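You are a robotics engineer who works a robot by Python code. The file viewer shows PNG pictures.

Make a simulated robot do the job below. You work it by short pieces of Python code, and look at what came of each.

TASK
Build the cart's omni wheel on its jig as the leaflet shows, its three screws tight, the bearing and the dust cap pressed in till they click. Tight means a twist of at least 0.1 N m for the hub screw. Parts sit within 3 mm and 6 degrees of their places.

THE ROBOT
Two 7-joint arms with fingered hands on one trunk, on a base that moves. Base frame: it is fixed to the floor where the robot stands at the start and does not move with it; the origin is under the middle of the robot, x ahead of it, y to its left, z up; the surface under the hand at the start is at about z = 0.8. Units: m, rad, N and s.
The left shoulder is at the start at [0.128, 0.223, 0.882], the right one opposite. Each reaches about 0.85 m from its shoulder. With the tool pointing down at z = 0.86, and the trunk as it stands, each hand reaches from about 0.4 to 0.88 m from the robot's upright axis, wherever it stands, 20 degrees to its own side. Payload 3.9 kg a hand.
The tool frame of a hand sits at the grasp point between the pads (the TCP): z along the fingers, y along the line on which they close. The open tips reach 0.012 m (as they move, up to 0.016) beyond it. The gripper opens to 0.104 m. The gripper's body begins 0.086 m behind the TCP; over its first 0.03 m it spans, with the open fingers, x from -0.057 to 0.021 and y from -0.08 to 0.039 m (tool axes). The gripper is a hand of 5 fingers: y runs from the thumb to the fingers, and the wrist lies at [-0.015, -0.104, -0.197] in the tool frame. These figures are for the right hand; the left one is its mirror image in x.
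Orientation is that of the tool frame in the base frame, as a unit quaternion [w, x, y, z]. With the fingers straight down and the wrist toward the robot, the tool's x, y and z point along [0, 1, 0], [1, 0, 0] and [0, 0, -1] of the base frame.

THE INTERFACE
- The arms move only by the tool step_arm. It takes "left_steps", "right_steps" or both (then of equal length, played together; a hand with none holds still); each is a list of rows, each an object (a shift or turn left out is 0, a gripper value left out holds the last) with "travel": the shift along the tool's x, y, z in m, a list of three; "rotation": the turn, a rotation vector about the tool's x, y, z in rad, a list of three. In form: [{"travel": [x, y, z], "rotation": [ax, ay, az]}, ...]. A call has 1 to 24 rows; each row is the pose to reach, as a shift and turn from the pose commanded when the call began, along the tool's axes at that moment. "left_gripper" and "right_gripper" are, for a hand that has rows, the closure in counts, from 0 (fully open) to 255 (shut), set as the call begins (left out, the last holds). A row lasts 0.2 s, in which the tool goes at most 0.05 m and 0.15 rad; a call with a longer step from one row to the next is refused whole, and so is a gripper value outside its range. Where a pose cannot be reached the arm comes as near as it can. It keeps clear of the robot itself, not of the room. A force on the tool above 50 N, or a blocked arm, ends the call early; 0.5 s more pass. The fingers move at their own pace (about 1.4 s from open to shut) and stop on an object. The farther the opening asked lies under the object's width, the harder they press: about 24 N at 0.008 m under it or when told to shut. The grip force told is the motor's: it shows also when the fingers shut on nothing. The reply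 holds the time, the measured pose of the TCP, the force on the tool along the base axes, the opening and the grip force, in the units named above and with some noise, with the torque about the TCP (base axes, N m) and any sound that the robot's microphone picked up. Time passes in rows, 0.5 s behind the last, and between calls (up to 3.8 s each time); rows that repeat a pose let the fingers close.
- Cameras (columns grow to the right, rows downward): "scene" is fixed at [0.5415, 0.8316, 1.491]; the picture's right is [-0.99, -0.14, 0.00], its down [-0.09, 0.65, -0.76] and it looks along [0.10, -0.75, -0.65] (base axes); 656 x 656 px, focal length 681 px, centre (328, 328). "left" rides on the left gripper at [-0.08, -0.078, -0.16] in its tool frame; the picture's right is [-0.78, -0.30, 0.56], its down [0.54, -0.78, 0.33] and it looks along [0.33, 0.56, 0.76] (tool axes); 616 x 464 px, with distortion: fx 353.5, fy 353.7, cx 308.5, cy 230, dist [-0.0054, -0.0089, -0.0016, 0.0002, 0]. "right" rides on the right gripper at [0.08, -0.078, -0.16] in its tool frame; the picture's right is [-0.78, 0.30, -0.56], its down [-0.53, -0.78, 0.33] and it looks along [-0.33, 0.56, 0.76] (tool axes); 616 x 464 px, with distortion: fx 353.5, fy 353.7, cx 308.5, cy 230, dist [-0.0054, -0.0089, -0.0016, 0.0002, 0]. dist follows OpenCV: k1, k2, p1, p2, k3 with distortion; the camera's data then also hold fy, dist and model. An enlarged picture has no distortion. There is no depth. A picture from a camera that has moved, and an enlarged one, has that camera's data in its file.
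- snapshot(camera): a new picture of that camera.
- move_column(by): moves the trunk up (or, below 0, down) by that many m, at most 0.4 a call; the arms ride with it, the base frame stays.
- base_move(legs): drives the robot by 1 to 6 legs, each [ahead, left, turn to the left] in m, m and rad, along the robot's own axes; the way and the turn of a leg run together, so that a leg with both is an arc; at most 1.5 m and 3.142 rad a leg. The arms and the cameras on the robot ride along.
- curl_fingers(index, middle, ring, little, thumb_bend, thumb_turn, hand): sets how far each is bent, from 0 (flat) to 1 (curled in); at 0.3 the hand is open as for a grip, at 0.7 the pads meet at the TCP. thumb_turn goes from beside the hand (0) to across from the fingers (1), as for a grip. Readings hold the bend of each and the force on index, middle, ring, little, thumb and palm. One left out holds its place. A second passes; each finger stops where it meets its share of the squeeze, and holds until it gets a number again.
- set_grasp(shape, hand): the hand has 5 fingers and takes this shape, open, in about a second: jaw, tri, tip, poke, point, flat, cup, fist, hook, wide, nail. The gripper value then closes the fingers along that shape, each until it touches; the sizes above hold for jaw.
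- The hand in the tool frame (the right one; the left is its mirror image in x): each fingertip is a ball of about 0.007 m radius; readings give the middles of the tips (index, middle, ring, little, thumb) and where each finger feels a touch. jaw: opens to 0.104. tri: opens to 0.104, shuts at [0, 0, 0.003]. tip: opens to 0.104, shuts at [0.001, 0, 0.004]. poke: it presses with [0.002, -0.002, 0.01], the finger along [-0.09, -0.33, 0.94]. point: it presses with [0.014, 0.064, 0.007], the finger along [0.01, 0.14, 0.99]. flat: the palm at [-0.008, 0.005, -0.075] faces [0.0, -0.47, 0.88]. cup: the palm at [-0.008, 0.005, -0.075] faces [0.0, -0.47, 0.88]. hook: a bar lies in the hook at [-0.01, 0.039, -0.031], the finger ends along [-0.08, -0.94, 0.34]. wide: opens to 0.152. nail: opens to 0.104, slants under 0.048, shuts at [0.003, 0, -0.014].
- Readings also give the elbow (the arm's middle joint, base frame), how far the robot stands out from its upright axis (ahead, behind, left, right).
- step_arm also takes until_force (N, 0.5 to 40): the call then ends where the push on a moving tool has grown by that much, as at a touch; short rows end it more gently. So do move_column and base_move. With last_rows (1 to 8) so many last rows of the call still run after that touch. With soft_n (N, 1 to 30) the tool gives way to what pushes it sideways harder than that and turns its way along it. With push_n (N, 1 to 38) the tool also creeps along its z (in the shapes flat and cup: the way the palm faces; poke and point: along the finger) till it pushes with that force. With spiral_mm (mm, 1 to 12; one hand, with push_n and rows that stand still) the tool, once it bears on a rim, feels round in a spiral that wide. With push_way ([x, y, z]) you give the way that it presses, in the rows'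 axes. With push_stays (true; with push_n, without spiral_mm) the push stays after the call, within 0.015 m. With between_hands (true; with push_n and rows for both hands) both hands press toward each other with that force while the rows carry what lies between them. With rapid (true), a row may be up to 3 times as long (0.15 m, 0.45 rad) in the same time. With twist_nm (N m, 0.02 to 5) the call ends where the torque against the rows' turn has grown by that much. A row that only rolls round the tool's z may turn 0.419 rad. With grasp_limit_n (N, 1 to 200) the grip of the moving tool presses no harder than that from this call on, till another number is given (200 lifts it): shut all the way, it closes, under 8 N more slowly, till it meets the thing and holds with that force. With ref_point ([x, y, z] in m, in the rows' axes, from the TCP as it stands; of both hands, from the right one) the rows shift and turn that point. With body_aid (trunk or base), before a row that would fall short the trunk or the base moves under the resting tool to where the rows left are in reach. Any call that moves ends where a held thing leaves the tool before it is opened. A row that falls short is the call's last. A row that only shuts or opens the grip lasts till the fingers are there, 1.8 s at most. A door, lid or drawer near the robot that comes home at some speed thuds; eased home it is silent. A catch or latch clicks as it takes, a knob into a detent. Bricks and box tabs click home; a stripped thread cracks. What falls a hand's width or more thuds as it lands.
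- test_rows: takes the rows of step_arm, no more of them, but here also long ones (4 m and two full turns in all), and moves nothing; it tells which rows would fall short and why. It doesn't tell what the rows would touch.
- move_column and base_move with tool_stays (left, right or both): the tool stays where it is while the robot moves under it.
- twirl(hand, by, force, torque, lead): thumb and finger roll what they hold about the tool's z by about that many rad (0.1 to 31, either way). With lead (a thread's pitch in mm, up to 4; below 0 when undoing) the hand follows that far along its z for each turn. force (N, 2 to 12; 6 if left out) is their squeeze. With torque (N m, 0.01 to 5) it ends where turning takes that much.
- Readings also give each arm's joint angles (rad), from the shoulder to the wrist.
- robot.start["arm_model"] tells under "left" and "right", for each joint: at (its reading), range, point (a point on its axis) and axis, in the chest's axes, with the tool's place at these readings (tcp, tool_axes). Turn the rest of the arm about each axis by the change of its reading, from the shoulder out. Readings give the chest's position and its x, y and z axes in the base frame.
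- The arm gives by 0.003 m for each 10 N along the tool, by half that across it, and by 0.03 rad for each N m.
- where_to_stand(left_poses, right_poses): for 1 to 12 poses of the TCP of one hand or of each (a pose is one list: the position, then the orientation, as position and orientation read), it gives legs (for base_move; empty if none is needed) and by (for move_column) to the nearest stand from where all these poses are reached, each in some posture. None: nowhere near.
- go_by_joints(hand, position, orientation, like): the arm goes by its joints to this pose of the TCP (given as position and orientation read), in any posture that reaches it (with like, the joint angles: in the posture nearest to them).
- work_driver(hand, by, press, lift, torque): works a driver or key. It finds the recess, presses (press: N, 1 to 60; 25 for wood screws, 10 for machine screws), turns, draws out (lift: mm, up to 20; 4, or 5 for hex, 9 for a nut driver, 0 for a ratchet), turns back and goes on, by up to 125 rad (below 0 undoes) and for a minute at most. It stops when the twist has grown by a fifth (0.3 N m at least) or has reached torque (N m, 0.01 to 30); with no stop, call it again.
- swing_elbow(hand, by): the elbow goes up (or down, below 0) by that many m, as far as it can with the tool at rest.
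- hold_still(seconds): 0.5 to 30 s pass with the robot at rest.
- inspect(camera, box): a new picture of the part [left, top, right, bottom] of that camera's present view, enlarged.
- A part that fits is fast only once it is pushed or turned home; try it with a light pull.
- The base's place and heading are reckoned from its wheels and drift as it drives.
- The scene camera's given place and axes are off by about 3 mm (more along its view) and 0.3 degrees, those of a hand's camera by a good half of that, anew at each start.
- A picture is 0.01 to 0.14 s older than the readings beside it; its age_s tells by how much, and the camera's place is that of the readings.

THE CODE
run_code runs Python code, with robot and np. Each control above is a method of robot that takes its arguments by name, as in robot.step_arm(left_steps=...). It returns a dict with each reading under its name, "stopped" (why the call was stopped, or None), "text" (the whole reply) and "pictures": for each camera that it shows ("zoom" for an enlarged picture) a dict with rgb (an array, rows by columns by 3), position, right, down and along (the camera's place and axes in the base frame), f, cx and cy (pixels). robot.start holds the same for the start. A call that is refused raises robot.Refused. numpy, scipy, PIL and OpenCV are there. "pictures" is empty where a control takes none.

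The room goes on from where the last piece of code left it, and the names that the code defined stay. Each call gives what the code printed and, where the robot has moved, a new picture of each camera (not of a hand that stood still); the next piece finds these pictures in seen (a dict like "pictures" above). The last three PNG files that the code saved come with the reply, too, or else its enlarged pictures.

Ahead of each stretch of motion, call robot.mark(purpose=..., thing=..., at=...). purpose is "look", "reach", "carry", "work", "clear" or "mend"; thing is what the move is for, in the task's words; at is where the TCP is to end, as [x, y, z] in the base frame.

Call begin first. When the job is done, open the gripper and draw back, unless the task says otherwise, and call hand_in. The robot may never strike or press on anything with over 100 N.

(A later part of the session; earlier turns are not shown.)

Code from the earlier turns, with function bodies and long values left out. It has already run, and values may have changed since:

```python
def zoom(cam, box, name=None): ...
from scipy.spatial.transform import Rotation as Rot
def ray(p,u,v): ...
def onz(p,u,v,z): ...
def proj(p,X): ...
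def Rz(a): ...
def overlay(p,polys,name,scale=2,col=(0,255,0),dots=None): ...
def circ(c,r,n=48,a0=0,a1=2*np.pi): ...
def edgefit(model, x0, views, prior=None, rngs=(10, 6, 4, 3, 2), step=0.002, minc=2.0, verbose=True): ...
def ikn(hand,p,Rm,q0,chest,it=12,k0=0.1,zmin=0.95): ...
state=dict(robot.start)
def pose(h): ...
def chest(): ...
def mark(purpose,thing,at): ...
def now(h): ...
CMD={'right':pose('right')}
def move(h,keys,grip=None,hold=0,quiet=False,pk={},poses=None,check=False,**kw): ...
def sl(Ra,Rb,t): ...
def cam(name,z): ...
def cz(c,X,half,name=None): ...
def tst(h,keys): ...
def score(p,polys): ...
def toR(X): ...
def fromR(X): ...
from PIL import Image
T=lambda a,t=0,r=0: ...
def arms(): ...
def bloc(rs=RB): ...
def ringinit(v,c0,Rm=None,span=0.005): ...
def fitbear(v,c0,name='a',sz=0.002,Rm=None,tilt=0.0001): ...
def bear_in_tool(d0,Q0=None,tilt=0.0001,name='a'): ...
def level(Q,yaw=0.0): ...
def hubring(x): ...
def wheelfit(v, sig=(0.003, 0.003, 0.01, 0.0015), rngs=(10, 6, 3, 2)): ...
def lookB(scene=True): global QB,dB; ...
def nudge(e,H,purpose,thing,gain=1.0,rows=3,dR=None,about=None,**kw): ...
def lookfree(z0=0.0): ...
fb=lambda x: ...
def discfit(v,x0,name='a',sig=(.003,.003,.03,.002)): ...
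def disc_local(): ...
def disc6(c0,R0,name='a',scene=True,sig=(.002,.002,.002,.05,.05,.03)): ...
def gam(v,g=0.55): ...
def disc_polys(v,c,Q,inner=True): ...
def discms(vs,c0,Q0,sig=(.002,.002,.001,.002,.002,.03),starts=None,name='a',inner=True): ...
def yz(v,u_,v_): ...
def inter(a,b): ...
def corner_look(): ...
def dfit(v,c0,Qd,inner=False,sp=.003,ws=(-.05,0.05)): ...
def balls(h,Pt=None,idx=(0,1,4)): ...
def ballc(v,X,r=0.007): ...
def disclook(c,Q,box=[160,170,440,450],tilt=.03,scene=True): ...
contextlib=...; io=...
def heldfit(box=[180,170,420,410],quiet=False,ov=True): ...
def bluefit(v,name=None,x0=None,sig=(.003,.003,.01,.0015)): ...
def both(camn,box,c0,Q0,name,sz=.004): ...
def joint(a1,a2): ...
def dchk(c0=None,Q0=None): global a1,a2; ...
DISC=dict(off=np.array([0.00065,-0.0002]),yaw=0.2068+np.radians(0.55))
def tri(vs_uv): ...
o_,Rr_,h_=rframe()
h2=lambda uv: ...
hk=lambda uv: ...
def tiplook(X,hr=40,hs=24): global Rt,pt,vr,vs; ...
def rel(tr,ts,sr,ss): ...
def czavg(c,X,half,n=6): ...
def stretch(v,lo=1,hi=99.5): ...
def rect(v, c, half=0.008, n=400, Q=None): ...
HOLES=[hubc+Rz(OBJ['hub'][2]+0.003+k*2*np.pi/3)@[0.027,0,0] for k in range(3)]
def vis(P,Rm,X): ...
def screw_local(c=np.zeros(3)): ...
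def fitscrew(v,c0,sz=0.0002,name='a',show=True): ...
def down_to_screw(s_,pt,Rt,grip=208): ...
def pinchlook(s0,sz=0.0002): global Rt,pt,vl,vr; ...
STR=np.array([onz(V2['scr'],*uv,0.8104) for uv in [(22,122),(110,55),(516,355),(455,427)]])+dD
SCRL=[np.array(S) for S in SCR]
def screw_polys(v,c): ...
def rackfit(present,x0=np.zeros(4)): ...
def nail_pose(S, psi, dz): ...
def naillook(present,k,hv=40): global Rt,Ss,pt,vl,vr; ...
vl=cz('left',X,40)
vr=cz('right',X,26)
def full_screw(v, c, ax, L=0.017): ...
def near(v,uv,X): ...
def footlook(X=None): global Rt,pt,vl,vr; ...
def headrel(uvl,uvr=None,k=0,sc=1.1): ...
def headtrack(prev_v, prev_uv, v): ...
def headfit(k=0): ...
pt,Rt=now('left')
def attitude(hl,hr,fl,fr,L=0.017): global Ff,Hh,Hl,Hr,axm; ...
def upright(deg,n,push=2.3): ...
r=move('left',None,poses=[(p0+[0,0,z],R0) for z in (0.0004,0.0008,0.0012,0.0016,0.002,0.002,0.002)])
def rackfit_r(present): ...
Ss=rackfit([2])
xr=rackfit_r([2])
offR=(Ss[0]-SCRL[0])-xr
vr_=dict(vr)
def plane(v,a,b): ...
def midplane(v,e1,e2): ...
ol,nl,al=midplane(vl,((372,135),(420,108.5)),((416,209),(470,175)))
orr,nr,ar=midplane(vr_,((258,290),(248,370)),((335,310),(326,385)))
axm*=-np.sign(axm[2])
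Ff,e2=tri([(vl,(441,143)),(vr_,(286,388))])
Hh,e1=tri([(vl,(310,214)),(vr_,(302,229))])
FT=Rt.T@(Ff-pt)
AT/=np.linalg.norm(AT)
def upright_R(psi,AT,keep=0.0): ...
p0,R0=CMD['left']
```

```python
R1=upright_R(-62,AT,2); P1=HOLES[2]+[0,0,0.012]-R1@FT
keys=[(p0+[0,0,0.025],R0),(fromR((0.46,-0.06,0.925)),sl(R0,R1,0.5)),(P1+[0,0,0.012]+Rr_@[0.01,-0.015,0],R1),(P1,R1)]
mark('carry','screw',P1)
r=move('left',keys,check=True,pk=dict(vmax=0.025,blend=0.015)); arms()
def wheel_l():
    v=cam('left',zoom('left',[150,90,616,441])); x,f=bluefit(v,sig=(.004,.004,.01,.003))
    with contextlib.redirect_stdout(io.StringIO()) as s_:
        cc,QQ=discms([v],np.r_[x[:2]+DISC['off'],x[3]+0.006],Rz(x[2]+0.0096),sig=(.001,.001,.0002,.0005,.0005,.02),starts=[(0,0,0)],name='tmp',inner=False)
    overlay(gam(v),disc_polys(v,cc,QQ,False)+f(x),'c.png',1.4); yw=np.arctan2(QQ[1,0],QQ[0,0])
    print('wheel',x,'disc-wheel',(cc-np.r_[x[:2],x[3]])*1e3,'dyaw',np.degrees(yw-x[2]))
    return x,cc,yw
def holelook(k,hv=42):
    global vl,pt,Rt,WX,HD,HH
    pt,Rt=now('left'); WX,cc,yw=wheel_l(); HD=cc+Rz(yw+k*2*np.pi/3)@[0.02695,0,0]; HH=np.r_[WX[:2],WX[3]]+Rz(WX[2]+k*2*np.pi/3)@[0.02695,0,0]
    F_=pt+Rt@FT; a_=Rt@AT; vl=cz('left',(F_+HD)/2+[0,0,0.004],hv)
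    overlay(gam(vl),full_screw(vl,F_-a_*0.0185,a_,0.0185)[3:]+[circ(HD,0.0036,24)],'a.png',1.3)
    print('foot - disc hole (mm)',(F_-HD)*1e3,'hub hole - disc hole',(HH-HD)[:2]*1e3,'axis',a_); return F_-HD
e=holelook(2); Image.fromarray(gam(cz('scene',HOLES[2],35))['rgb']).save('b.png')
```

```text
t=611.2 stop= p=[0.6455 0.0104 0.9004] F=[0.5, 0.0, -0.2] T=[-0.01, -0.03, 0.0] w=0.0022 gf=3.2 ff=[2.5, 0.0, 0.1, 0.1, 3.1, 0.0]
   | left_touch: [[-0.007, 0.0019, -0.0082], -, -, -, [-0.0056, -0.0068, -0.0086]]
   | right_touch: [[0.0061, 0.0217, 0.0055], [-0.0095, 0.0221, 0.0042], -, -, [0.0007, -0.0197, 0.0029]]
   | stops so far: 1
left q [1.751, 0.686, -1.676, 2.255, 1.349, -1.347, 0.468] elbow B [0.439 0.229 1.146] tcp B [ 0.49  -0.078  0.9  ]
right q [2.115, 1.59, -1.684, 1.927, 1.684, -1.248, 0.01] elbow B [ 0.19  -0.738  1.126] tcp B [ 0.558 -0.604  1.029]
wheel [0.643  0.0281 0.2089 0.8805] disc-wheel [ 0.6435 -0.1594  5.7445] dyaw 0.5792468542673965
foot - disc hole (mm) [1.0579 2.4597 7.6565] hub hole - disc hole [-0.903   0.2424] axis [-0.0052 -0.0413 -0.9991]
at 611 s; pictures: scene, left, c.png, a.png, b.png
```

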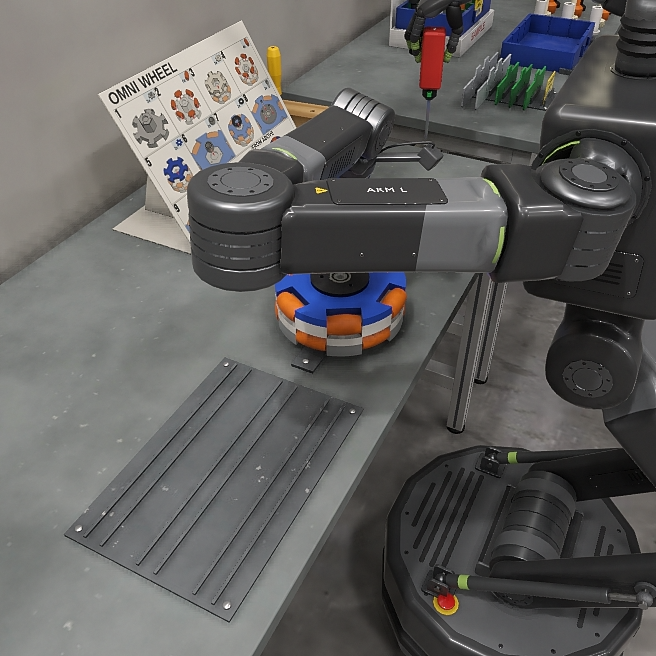

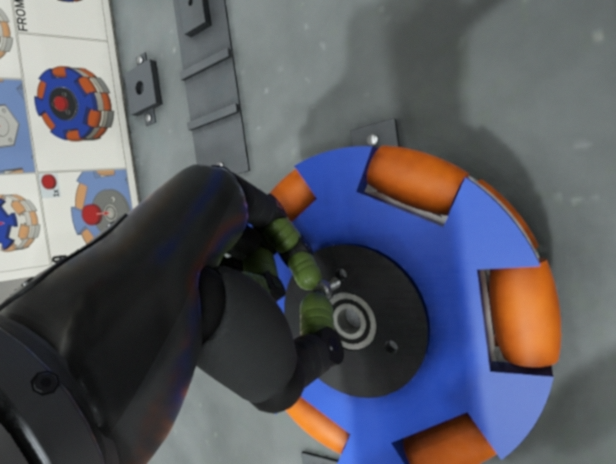

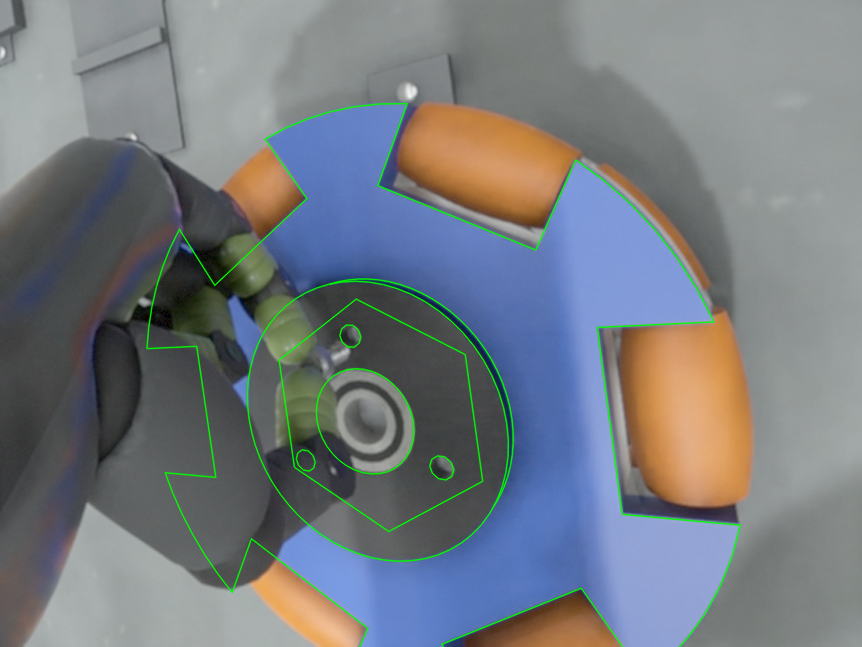

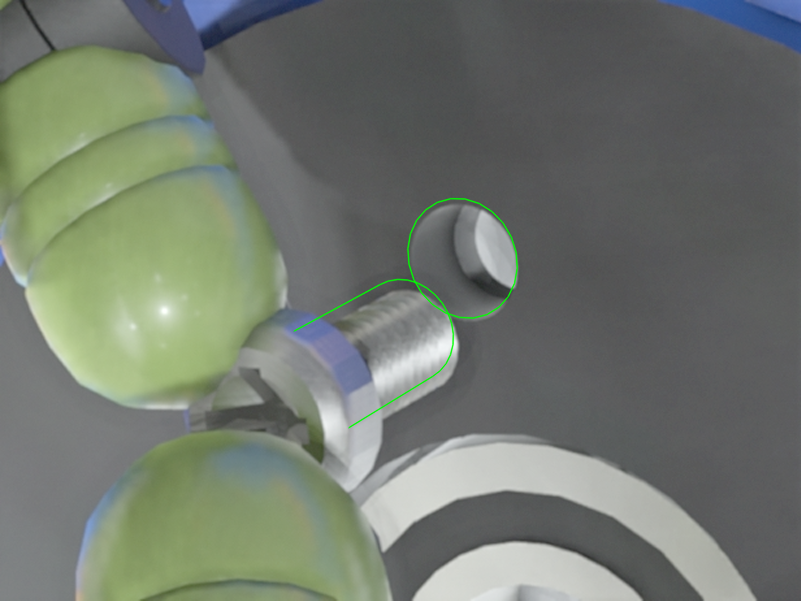

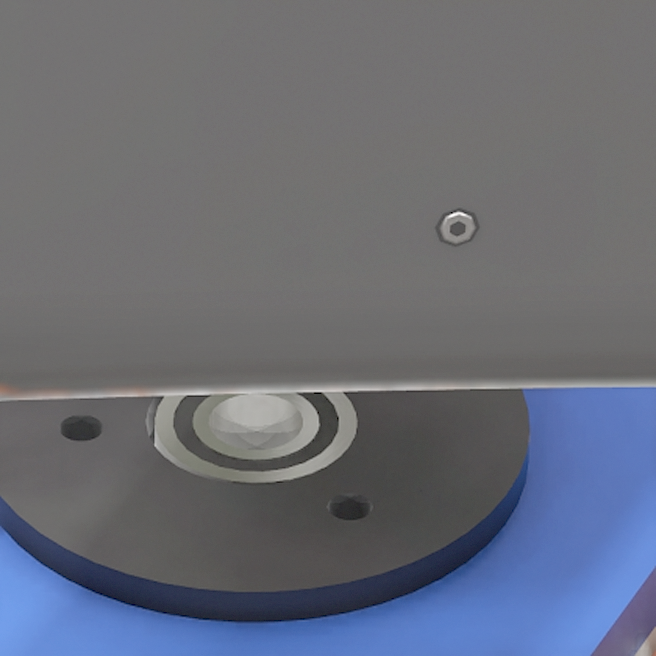

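```python
def shiftFT(du,dv):
    global FT
    F_=pt+Rt@FT; uv=proj(vl,F_)[0]; X=near(vl,(uv[0]+du,uv[1]+dv),F_); FT=Rt.T@(X-pt); return X
F_=shiftFT(3.8,9.2); HD=HD+(onz(vl,*(proj(vl,HD)[0]+[0,2]),HD[2])-HD); e=F_-HD; print(e*1e3,FT)
p0,R0=CMD['left']; t=p0-e*[0.85,0.85,1]+[0,0,0.002]; mark('carry','screw',t)
r=move('left',None,poses=[(np.r_[t[:2],p0[2]-0.002],R0),(t,R0)])
e=holelook(2)
```

```text
[0.9928 3.0526 7.6774] [-0.0099  0.0042  0.0036]
t=611.9 stop= p=[0.6448 0.008  0.8949] F=[-0.5, 0.2, -0.6] T=[0.0, 0.01, -0.05] w=0.0022 gf=3.3 ff=[2.5, 0.1, 0.0, 0.0, 3.1, 0.1]
   | left_touch: [[-0.0059, 0.002, -0.0081], -, -, -, [-0.0058, -0.0077, -0.0075]]
   | right_touch: [[0.0063, 0.022, 0.005], [-0.0099, 0.0218, 0.0035], -, -, [0.0011, -0.0195, 0.0033]]
   | stops so far: 1
wheel [0.6431 0.0285 0.2082 0.8803] disc-wheel [ 0.6818 -0.2006  5.8249] dyaw 1.096624847935393
foot - disc hole (mm) [0.2922 0.2387 2.7523] hub hole - disc hole [-1.1737  0.3559] axis [-0.0066 -0.0394 -0.9992]
at 612 s; pictures: scene, left, tmp.png, c.png, a.png
```

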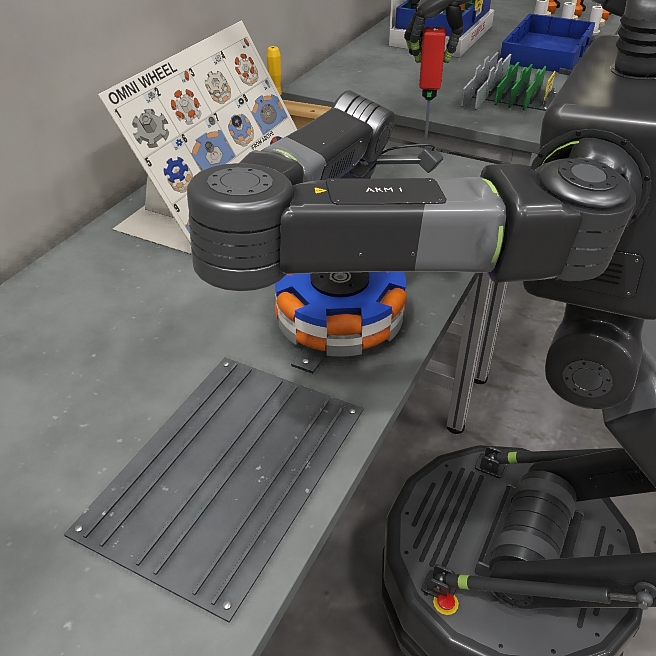

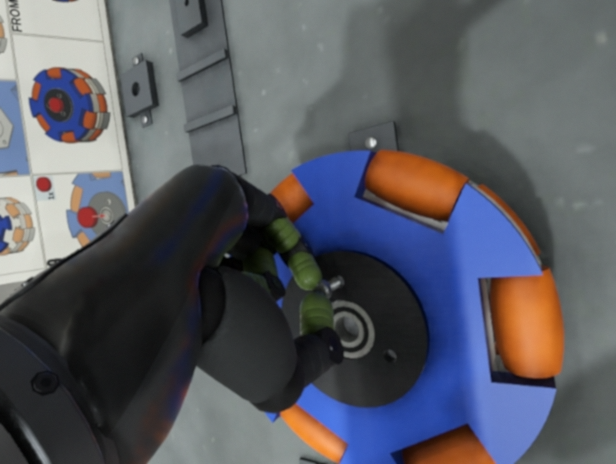

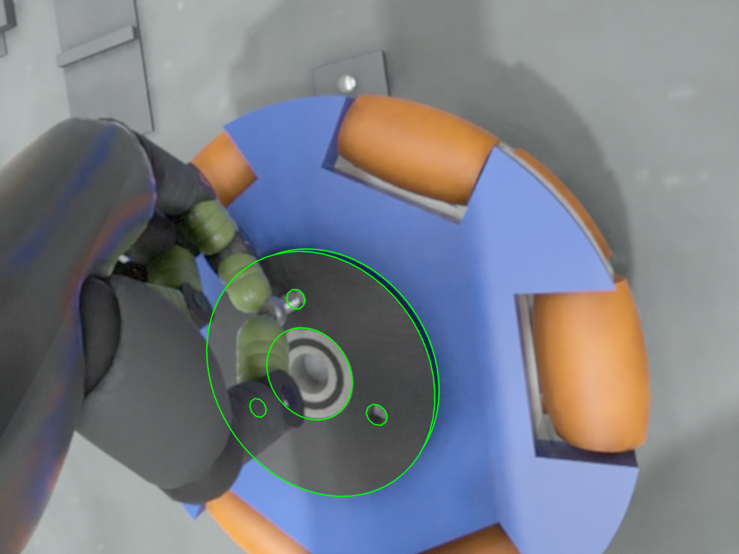

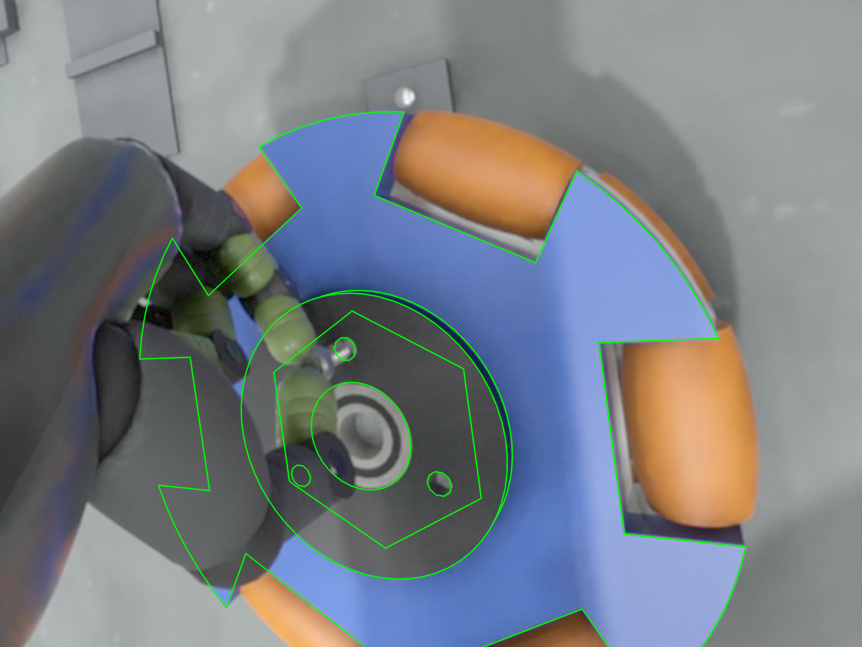

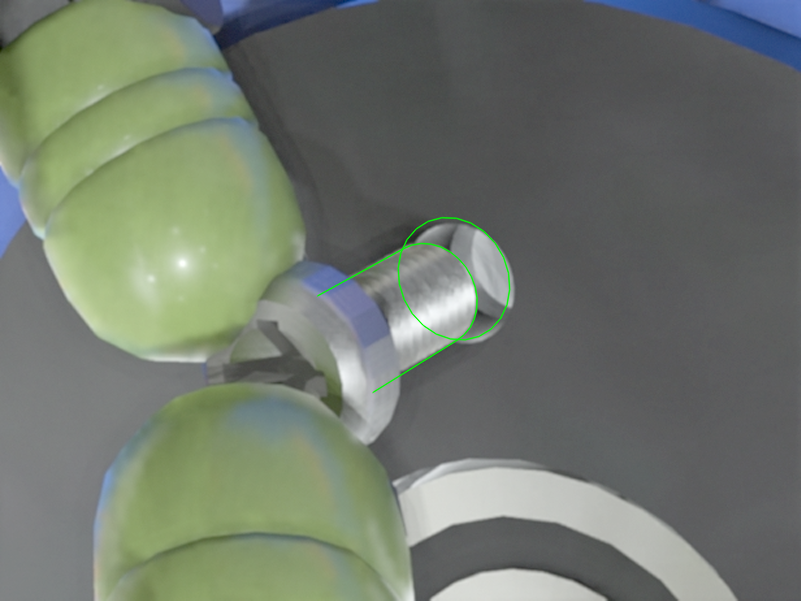

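```python
import inspect as _insp
d=holelook(2)
print(state['left_fingertips'], state.get('left_finger forces'), state['left_grip_width'])
print(pose('left'), CMD['left'])
```

```text
wheel [0.6431 0.0285 0.2082 0.8803] disc-wheel [ 0.702  -0.1953  5.8109] dyaw 1.1350118594050569
foot - disc hole (mm) [0.2541 0.2391 2.7715] hub hole - disc hole [-1.2111  0.3558] axis [-0.0066 -0.0394 -0.9992]
[[-0.0039, 0.0069, -0.014], [0.0078, -0.0027, -0.0534], [0.0257, -0.0061, -0.0615], [0.037, -0.0072, -0.0681], [-0.0031, -0.0112, -0.0146]] [2.5, 0.1, 0.0, 0.0, 3.1, 0.1] 0.0022
(array([0.6448, 0.008 , 0.8949]), array([[ 0.9785,  0.1817,  0.0973],
       [ 0.1257, -0.9001,  0.4172],
       [ 0.1634, -0.396 , -0.9036]])) (array([0.6445, 0.0066, 0.8992]), array([[ 0.9782,  0.1849,  0.0951],
       [ 0.1289, -0.8981,  0.4204],
       [ 0.1631, -0.399 , -0.9023]]))
at 612 s; pictures: tmp.png, c.png, a.png
```

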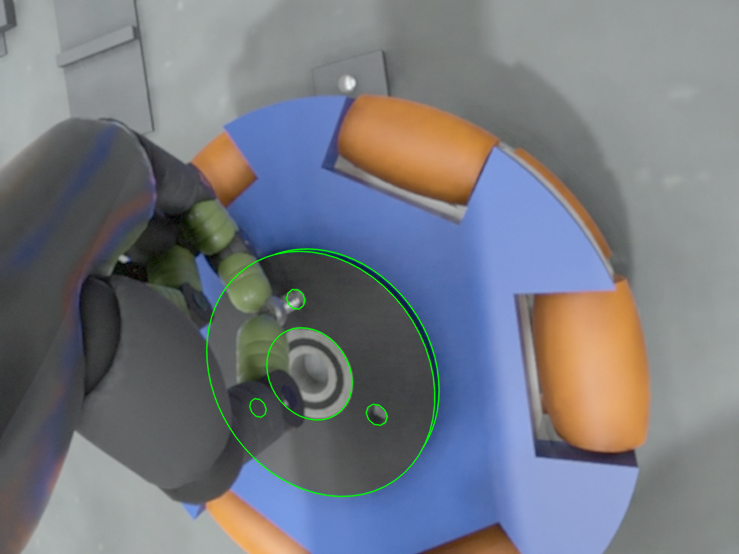

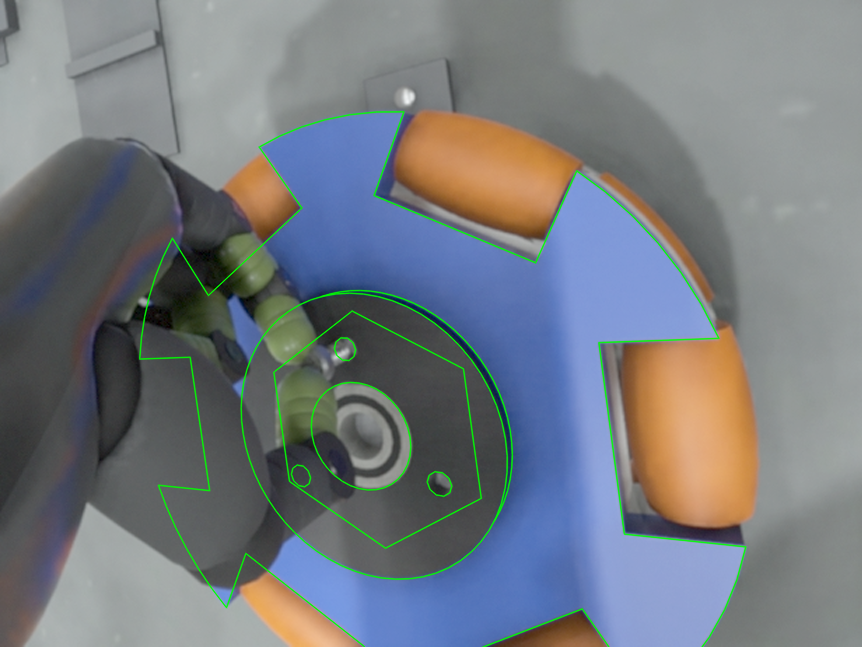

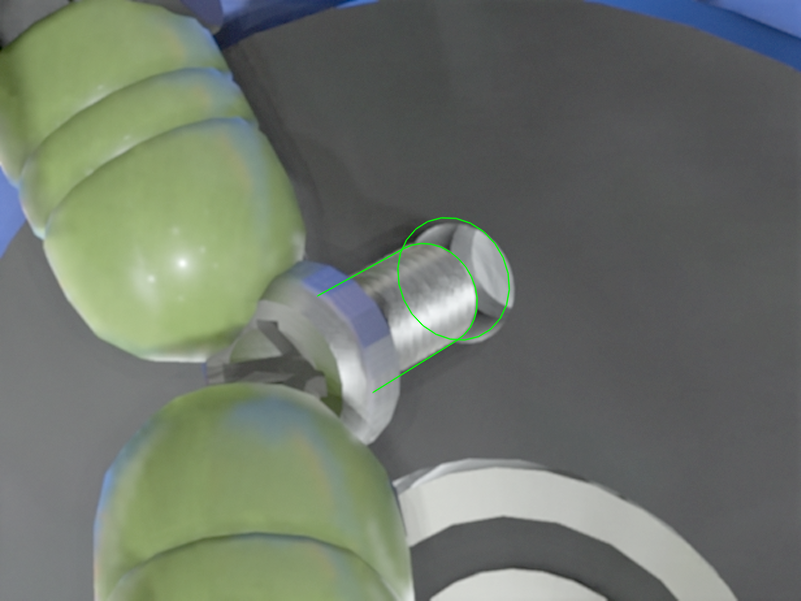

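```python
p,Rm=CMD['left']
d=np.array([-0.0003,0.0,-0.0065])
mark('carry','first screw into its hole in the disc',p+d)
r=move('left',None,poses=[(p+d*s,Rm) for s in (0.2,0.4,0.6,0.8,1.0)],until_force=2)
d=holelook(2); print(state['left_fingertips'][0],state['left_fingertips'][4],r.get('left_touch'))
```

```text
t=613.4 stop= p=[0.6451 0.0068 0.8915] F=[-0.7, -0.5, 0.2] T=[-0.01, 0.0, 0.01] w=0.0022 gf=2.8 ff=[2.4, 0.1, 0.0, 0.0, 3.1, 0.1]
   | left_touch: [[-0.0063, 0.002, -0.0083], -, -, -, [-0.0062, -0.0077, -0.0085]]
   | right_touch: [[0.0055, 0.0227, 0.0048], [-0.0106, 0.0204, 0.0054], -, -, [0.0031, -0.0205, 0.0031]]
   | stops so far: 1
wheel [0.6435 0.0295 0.2102 0.8804] disc-wheel [ 0.7269 -0.2263  5.8403] dyaw 0.5064039807990758
foot - disc hole (mm) [ 0.2883 -0.5924 -1.2916] hub hole - disc hole [-0.9538  0.2987] axis [-0.0056 -0.0389 -0.9992]
[-0.0039, 0.0069, -0.014] [-0.0031, -0.0112, -0.0146] [[-0.0063, 0.002, -0.0083], None, None, None, [-0.0062, -0.0077, -0.0085]]
at 613 s; pictures: scene, left, tmp.png, c.png, a.png
```

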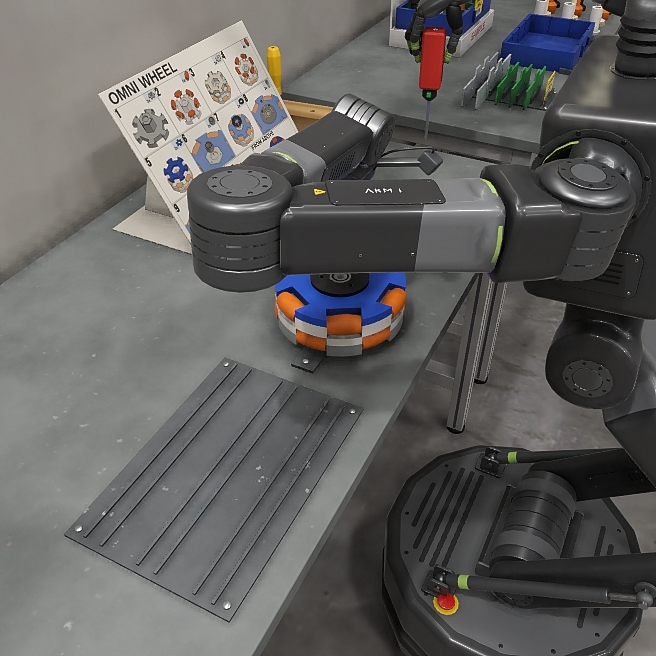

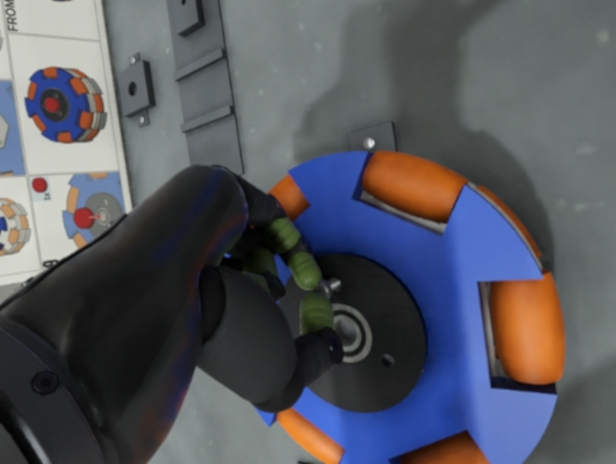

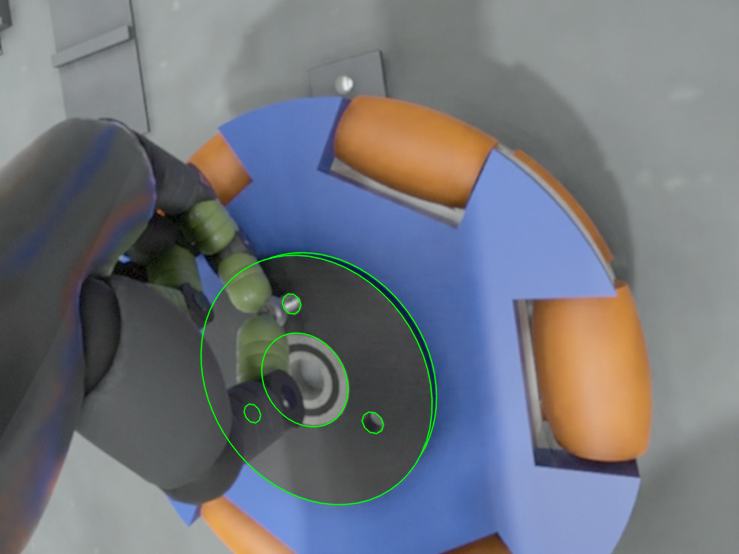

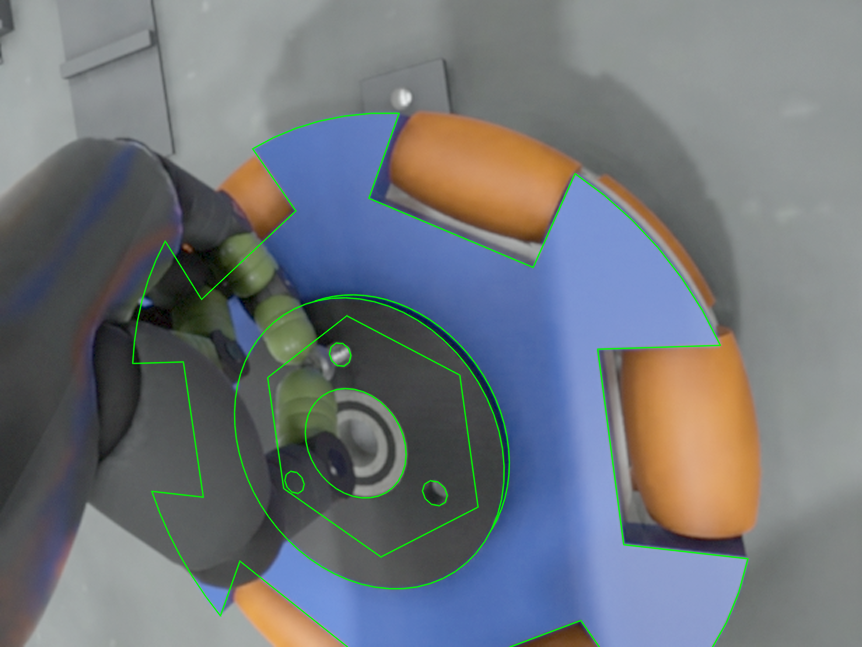

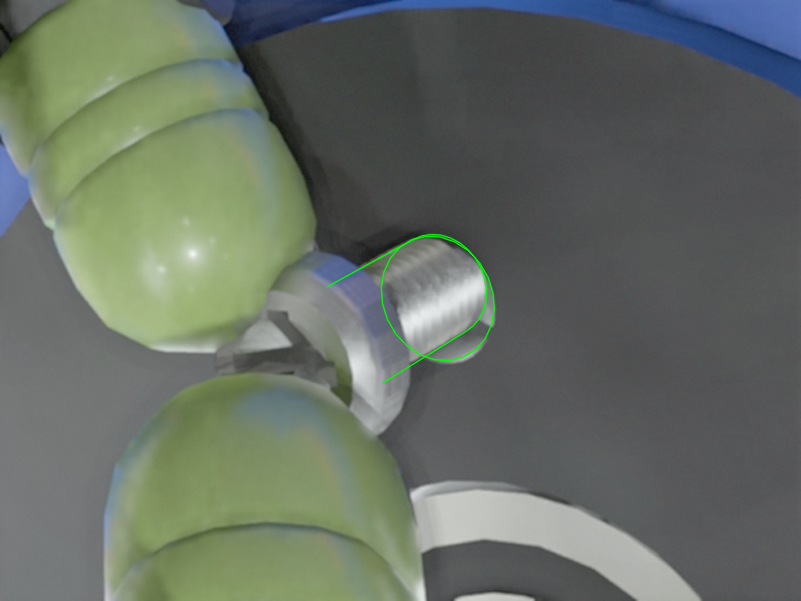

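```python
p,Rm=CMD['left']
d=np.array([-0.0006,0.0004,-0.0055])
r=move('left',None,poses=[(p+d*s,Rm) for s in (0.25,0.5,0.75,1.0)],until_force=2)
d=holelook(2); print(state['left_fingertips'][0],state['left_fingertips'][4],r.get('left_touch'))
```

```text
t=615.1 stop=stopped in row 4 (left hand): the force on the tool changed  p=[0.644  0.0059 0.8851] F=[0.5, 0.9, 1.9] T=[-0.02, 0.0, -0.03] w=0.0021 gf=3.5 ff=[8.3, 0.1, 0.1, 0.0, 4.0, 0.1]
   | left_touch: [[-0.0043, 0.005, -0.0077], -, -, -, [-0.0069, -0.0067, -0.0082]]
   | right_touch: [[0.0062, 0.022, 0.0048], [-0.0095, 0.0223, 0.0049], -, -, [0.001, -0.0201, 0.0021]]
   | stops so far: 1
wheel [0.6438 0.0286 0.2109 0.8801] disc-wheel [ 0.7227 -0.2036  5.7806] dyaw 0.9517892615100562
foot - disc hole (mm) [-0.904  -0.0785 -6.9761] hub hole - disc hole [-1.1498  0.3378] axis [-0.0068 -0.0386 -0.9992]
[-0.0044, 0.0051, -0.014] [-0.0031, -0.0112, -0.0146] [[-0.0043, 0.005, -0.0077], None, None, None, [-0.0069, -0.0067, -0.0082]]
at 615 s; pictures: scene, left, tmp.png, c.png, a.png
```

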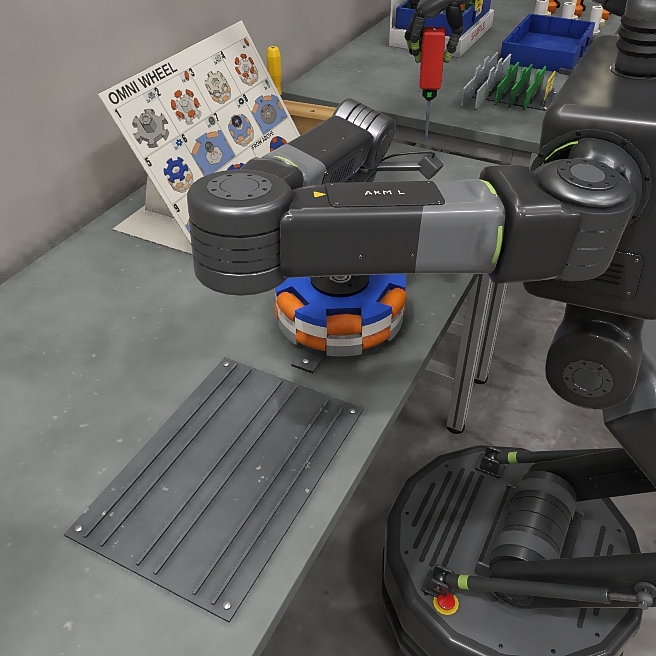

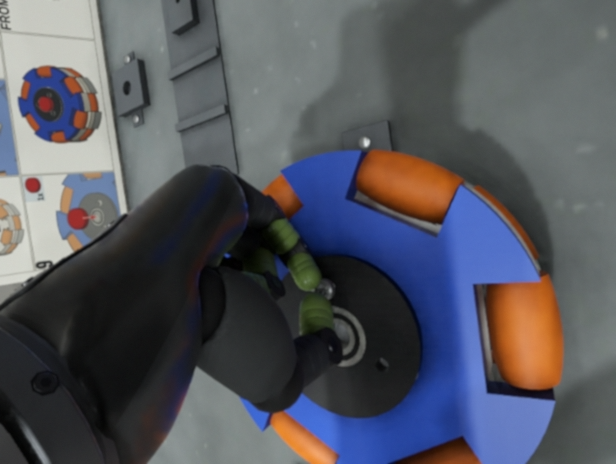

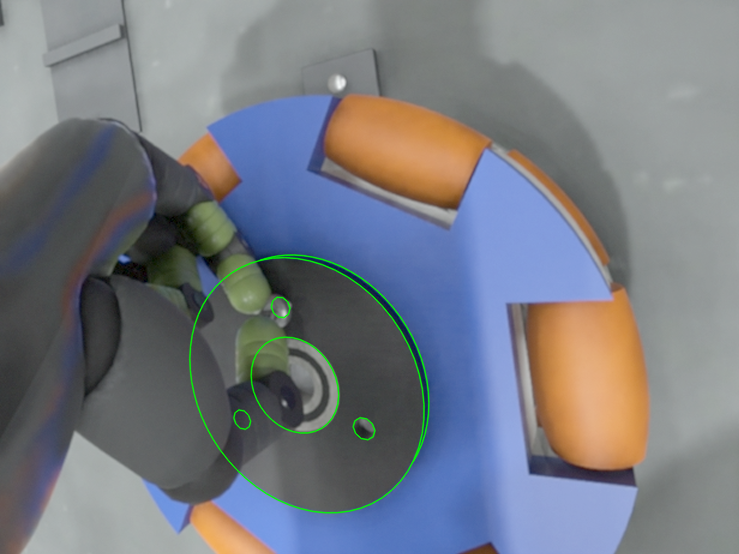

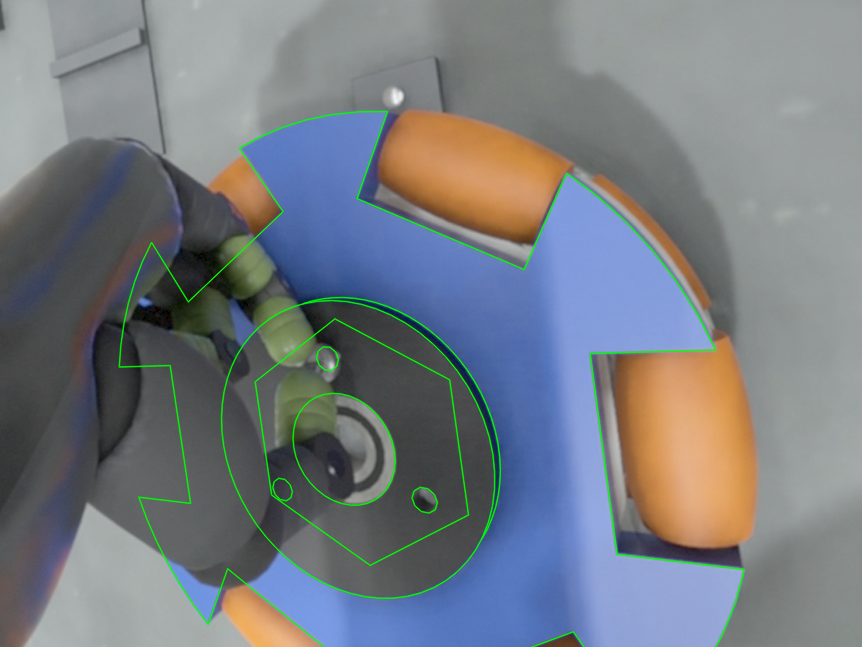

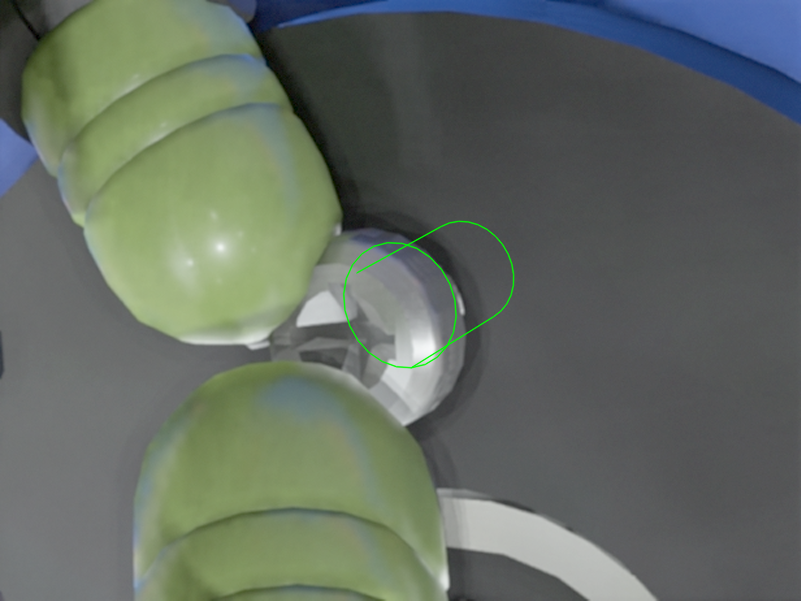

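```python
pt,Rt=now('left')
vl=czavg('left',HD+[0,0,0.005],30,4)
polys=[circ(HD,0.0036,24)]
for hh in (0.0065,):
    polys+=screw_polys(vl,HD+[0,0,hh])
Image.fromarray(gam(vl)['rgb']).save('b.png')
overlay(gam(vl),polys,'a.png',1.3)
vs=czavg('scene',HD,30,4); Image.fromarray(gam(vs)['rgb']).save('c.png')
tips=np.array(state['left_fingertips']); print((tips[[0,4]]@Rt.T+pt-HD)*1e3)
```

```text
[[ 2.9858 -7.5014  9.4921]
 [ 1.1984  7.0891 16.6798]]
at 615 s; pictures: b.png, a.png, c.png
```

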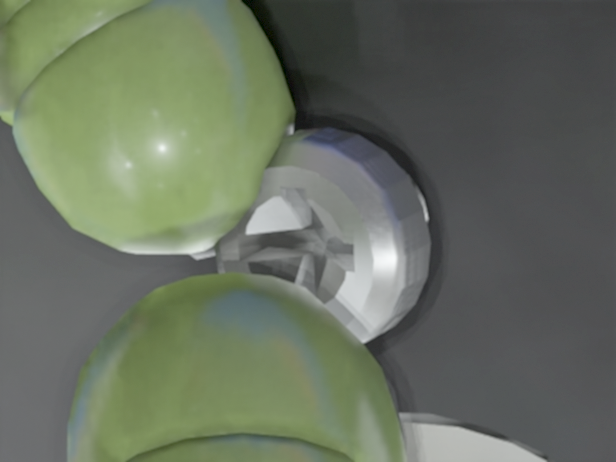

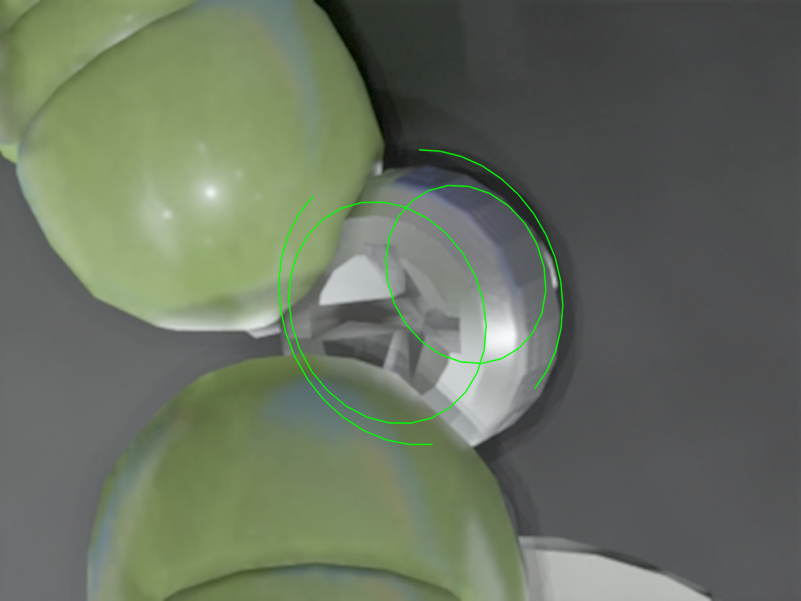

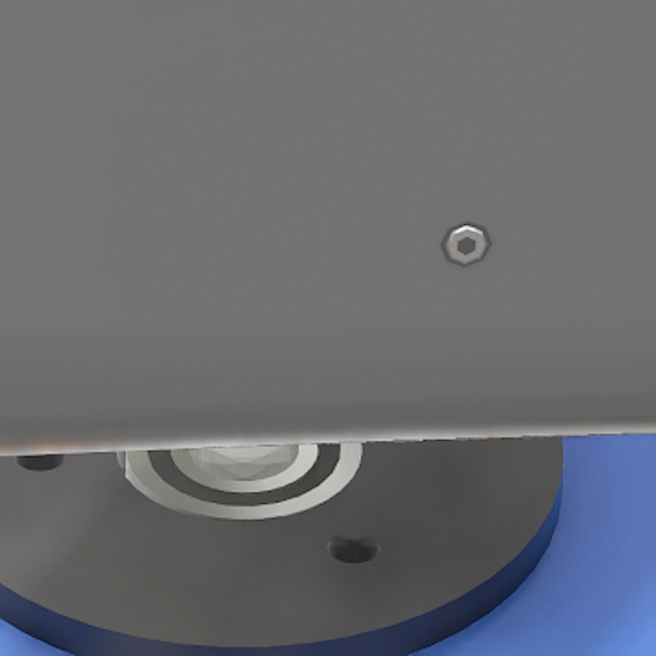

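```python
p,Rm=CMD['left']
mark('clear','first screw',p+[0.003,-0.001,0.03])
r=move('left',None,poses=[(p+np.array(d)*1e-3,Rm) for d in ((1,-0.3,4.5),(2,-0.5,10),(2.5,-0.7,17),(3,-1,24),(3,-1,28))],grip=214)
pt,Rt=now('left'); WX,cc,yw=wheel_l(); HD=cc+Rz(yw+2*2*np.pi/3)@[0.02695,0,0]
vl=czavg('left',HD+[0,0,0.005],30,3)
overlay(gam(vl),[circ(HD,0.0036,24)]+screw_polys(vl,HD+[0,0,0.0115]),'a.png',1.3); Image.fromarray(gam(vl)['rgb']).save('b.png')
```

```text
t=616.7 stop= p=[0.6458 0.0072 0.9139] F=[-0.3, 0.3, 0.4] T=[-0.03, 0.04, 0.0] w=0.0171 gf=0.2 ff=[0.0, 0.0, 0.1, 0.0, 0.0, 0.1]
   | right_touch: [[0.0056, 0.0215, 0.0044], [-0.0101, 0.0223, 0.0057], -, -, [0.0018, -0.0201, 0.0033]]
   | stops so far: 1
wheel [0.6433 0.0289 0.2092 0.8809] disc-wheel [ 0.6452 -0.0607  5.7526] dyaw 1.2233757618258312
at 617 s; pictures: scene, left, c.png, a.png, b.png
```

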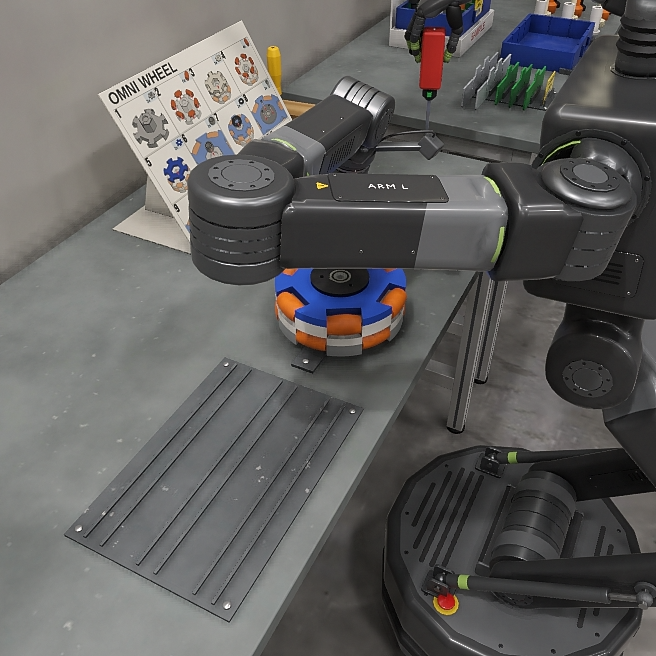

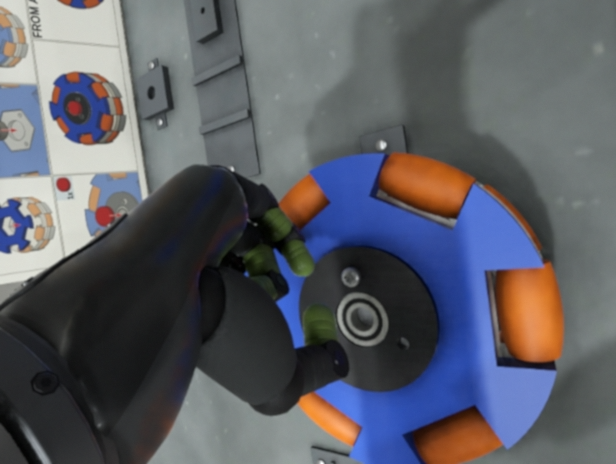

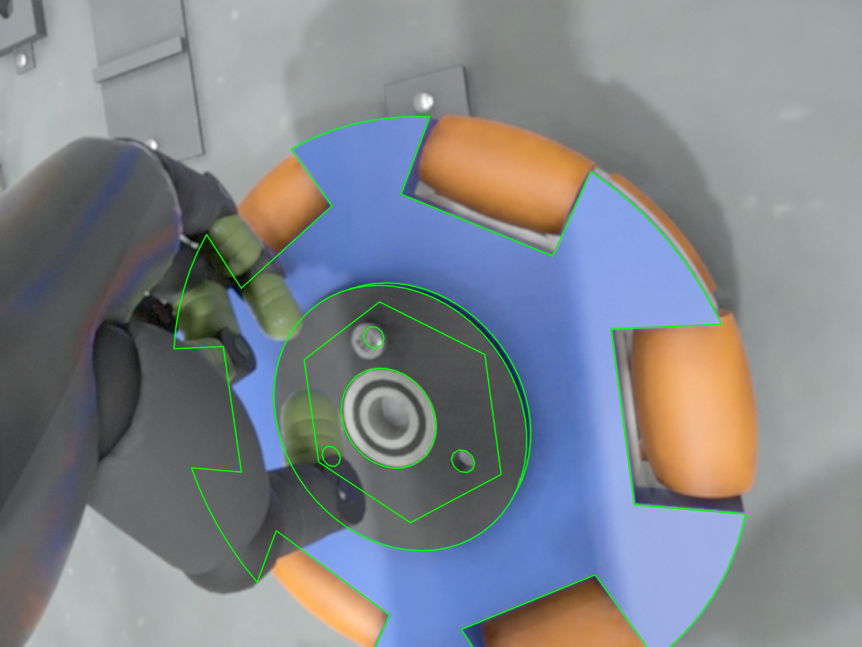

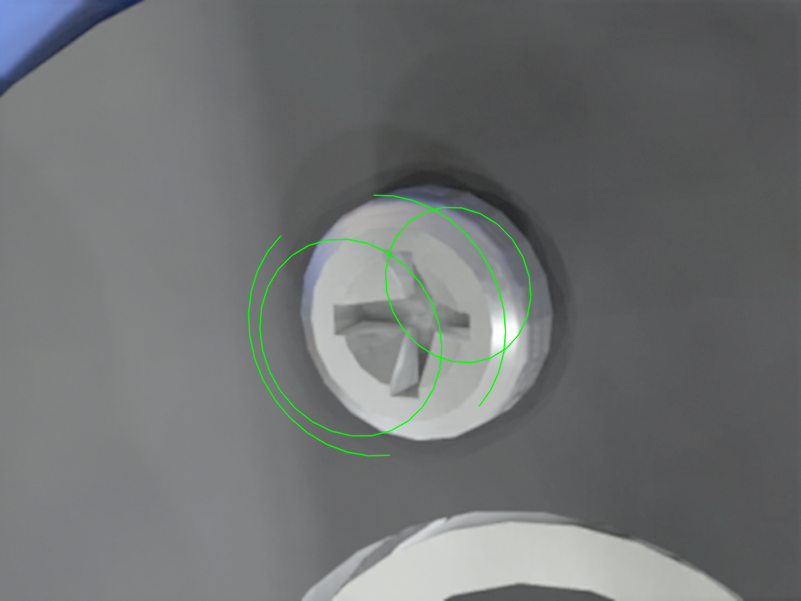

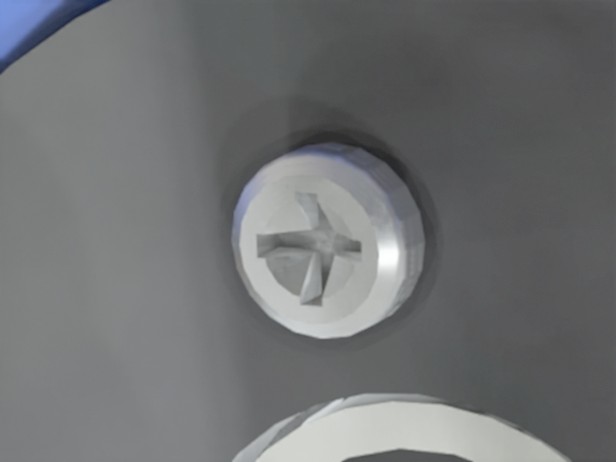

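```python
def headpose(v,uv,Hd,hs=(0.005,0.007,0.009,0.0115,0.013)):
    out=[]
    for hh in hs:
        c=onz(v,uv[0],uv[1],Hd[2]+hh); a=(Hd-[0,0,0.003])-c; a/=np.linalg.norm(a)
        pl=full_screw(v,c,a)[:3]; out.append((hh,c,a,score(dict(gam(v)),pl)))
        print(hh,(c-Hd)*1e3,np.degrees(np.arccos(-a[2])),out[-1][3])
    return out
o=headpose(vl,(310,248),HD)
ims=[]
for i in (0,1,3):
    overlay(gam(vl),full_screw(vl,o[i][1],o[i][2])[:3],'tmp.png',1.0); ims.append(np.array(Image.open('tmp.png'))[100:380,190:470,:3])
Image.fromarray(np.hstack(ims)).resize((1260,420)).save('a.png')
pr=robot.snapshot(camera='right')['pictures']['right']; print(proj(cam('right',pr),HD)); Image.fromarray(pr['rgb']).save('b.png')
```

```text
0.005 [0.7056 0.5    5.    ] 6.169601009892209 22
0.007 [-0.3439  0.4419  7.    ] 3.2048750008545106 25
0.009 [-1.3934  0.3837  9.    ] 6.867416089785166 31
0.0115 [-2.7052  0.3111 11.5   ] 10.63590610226568 19
0.013 [-3.4923  0.2674 13.    ] 12.34764017257976 18
[[-59.7723   3.1246]]
at 617 s; pictures: tmp.png, a.png, b.png
```

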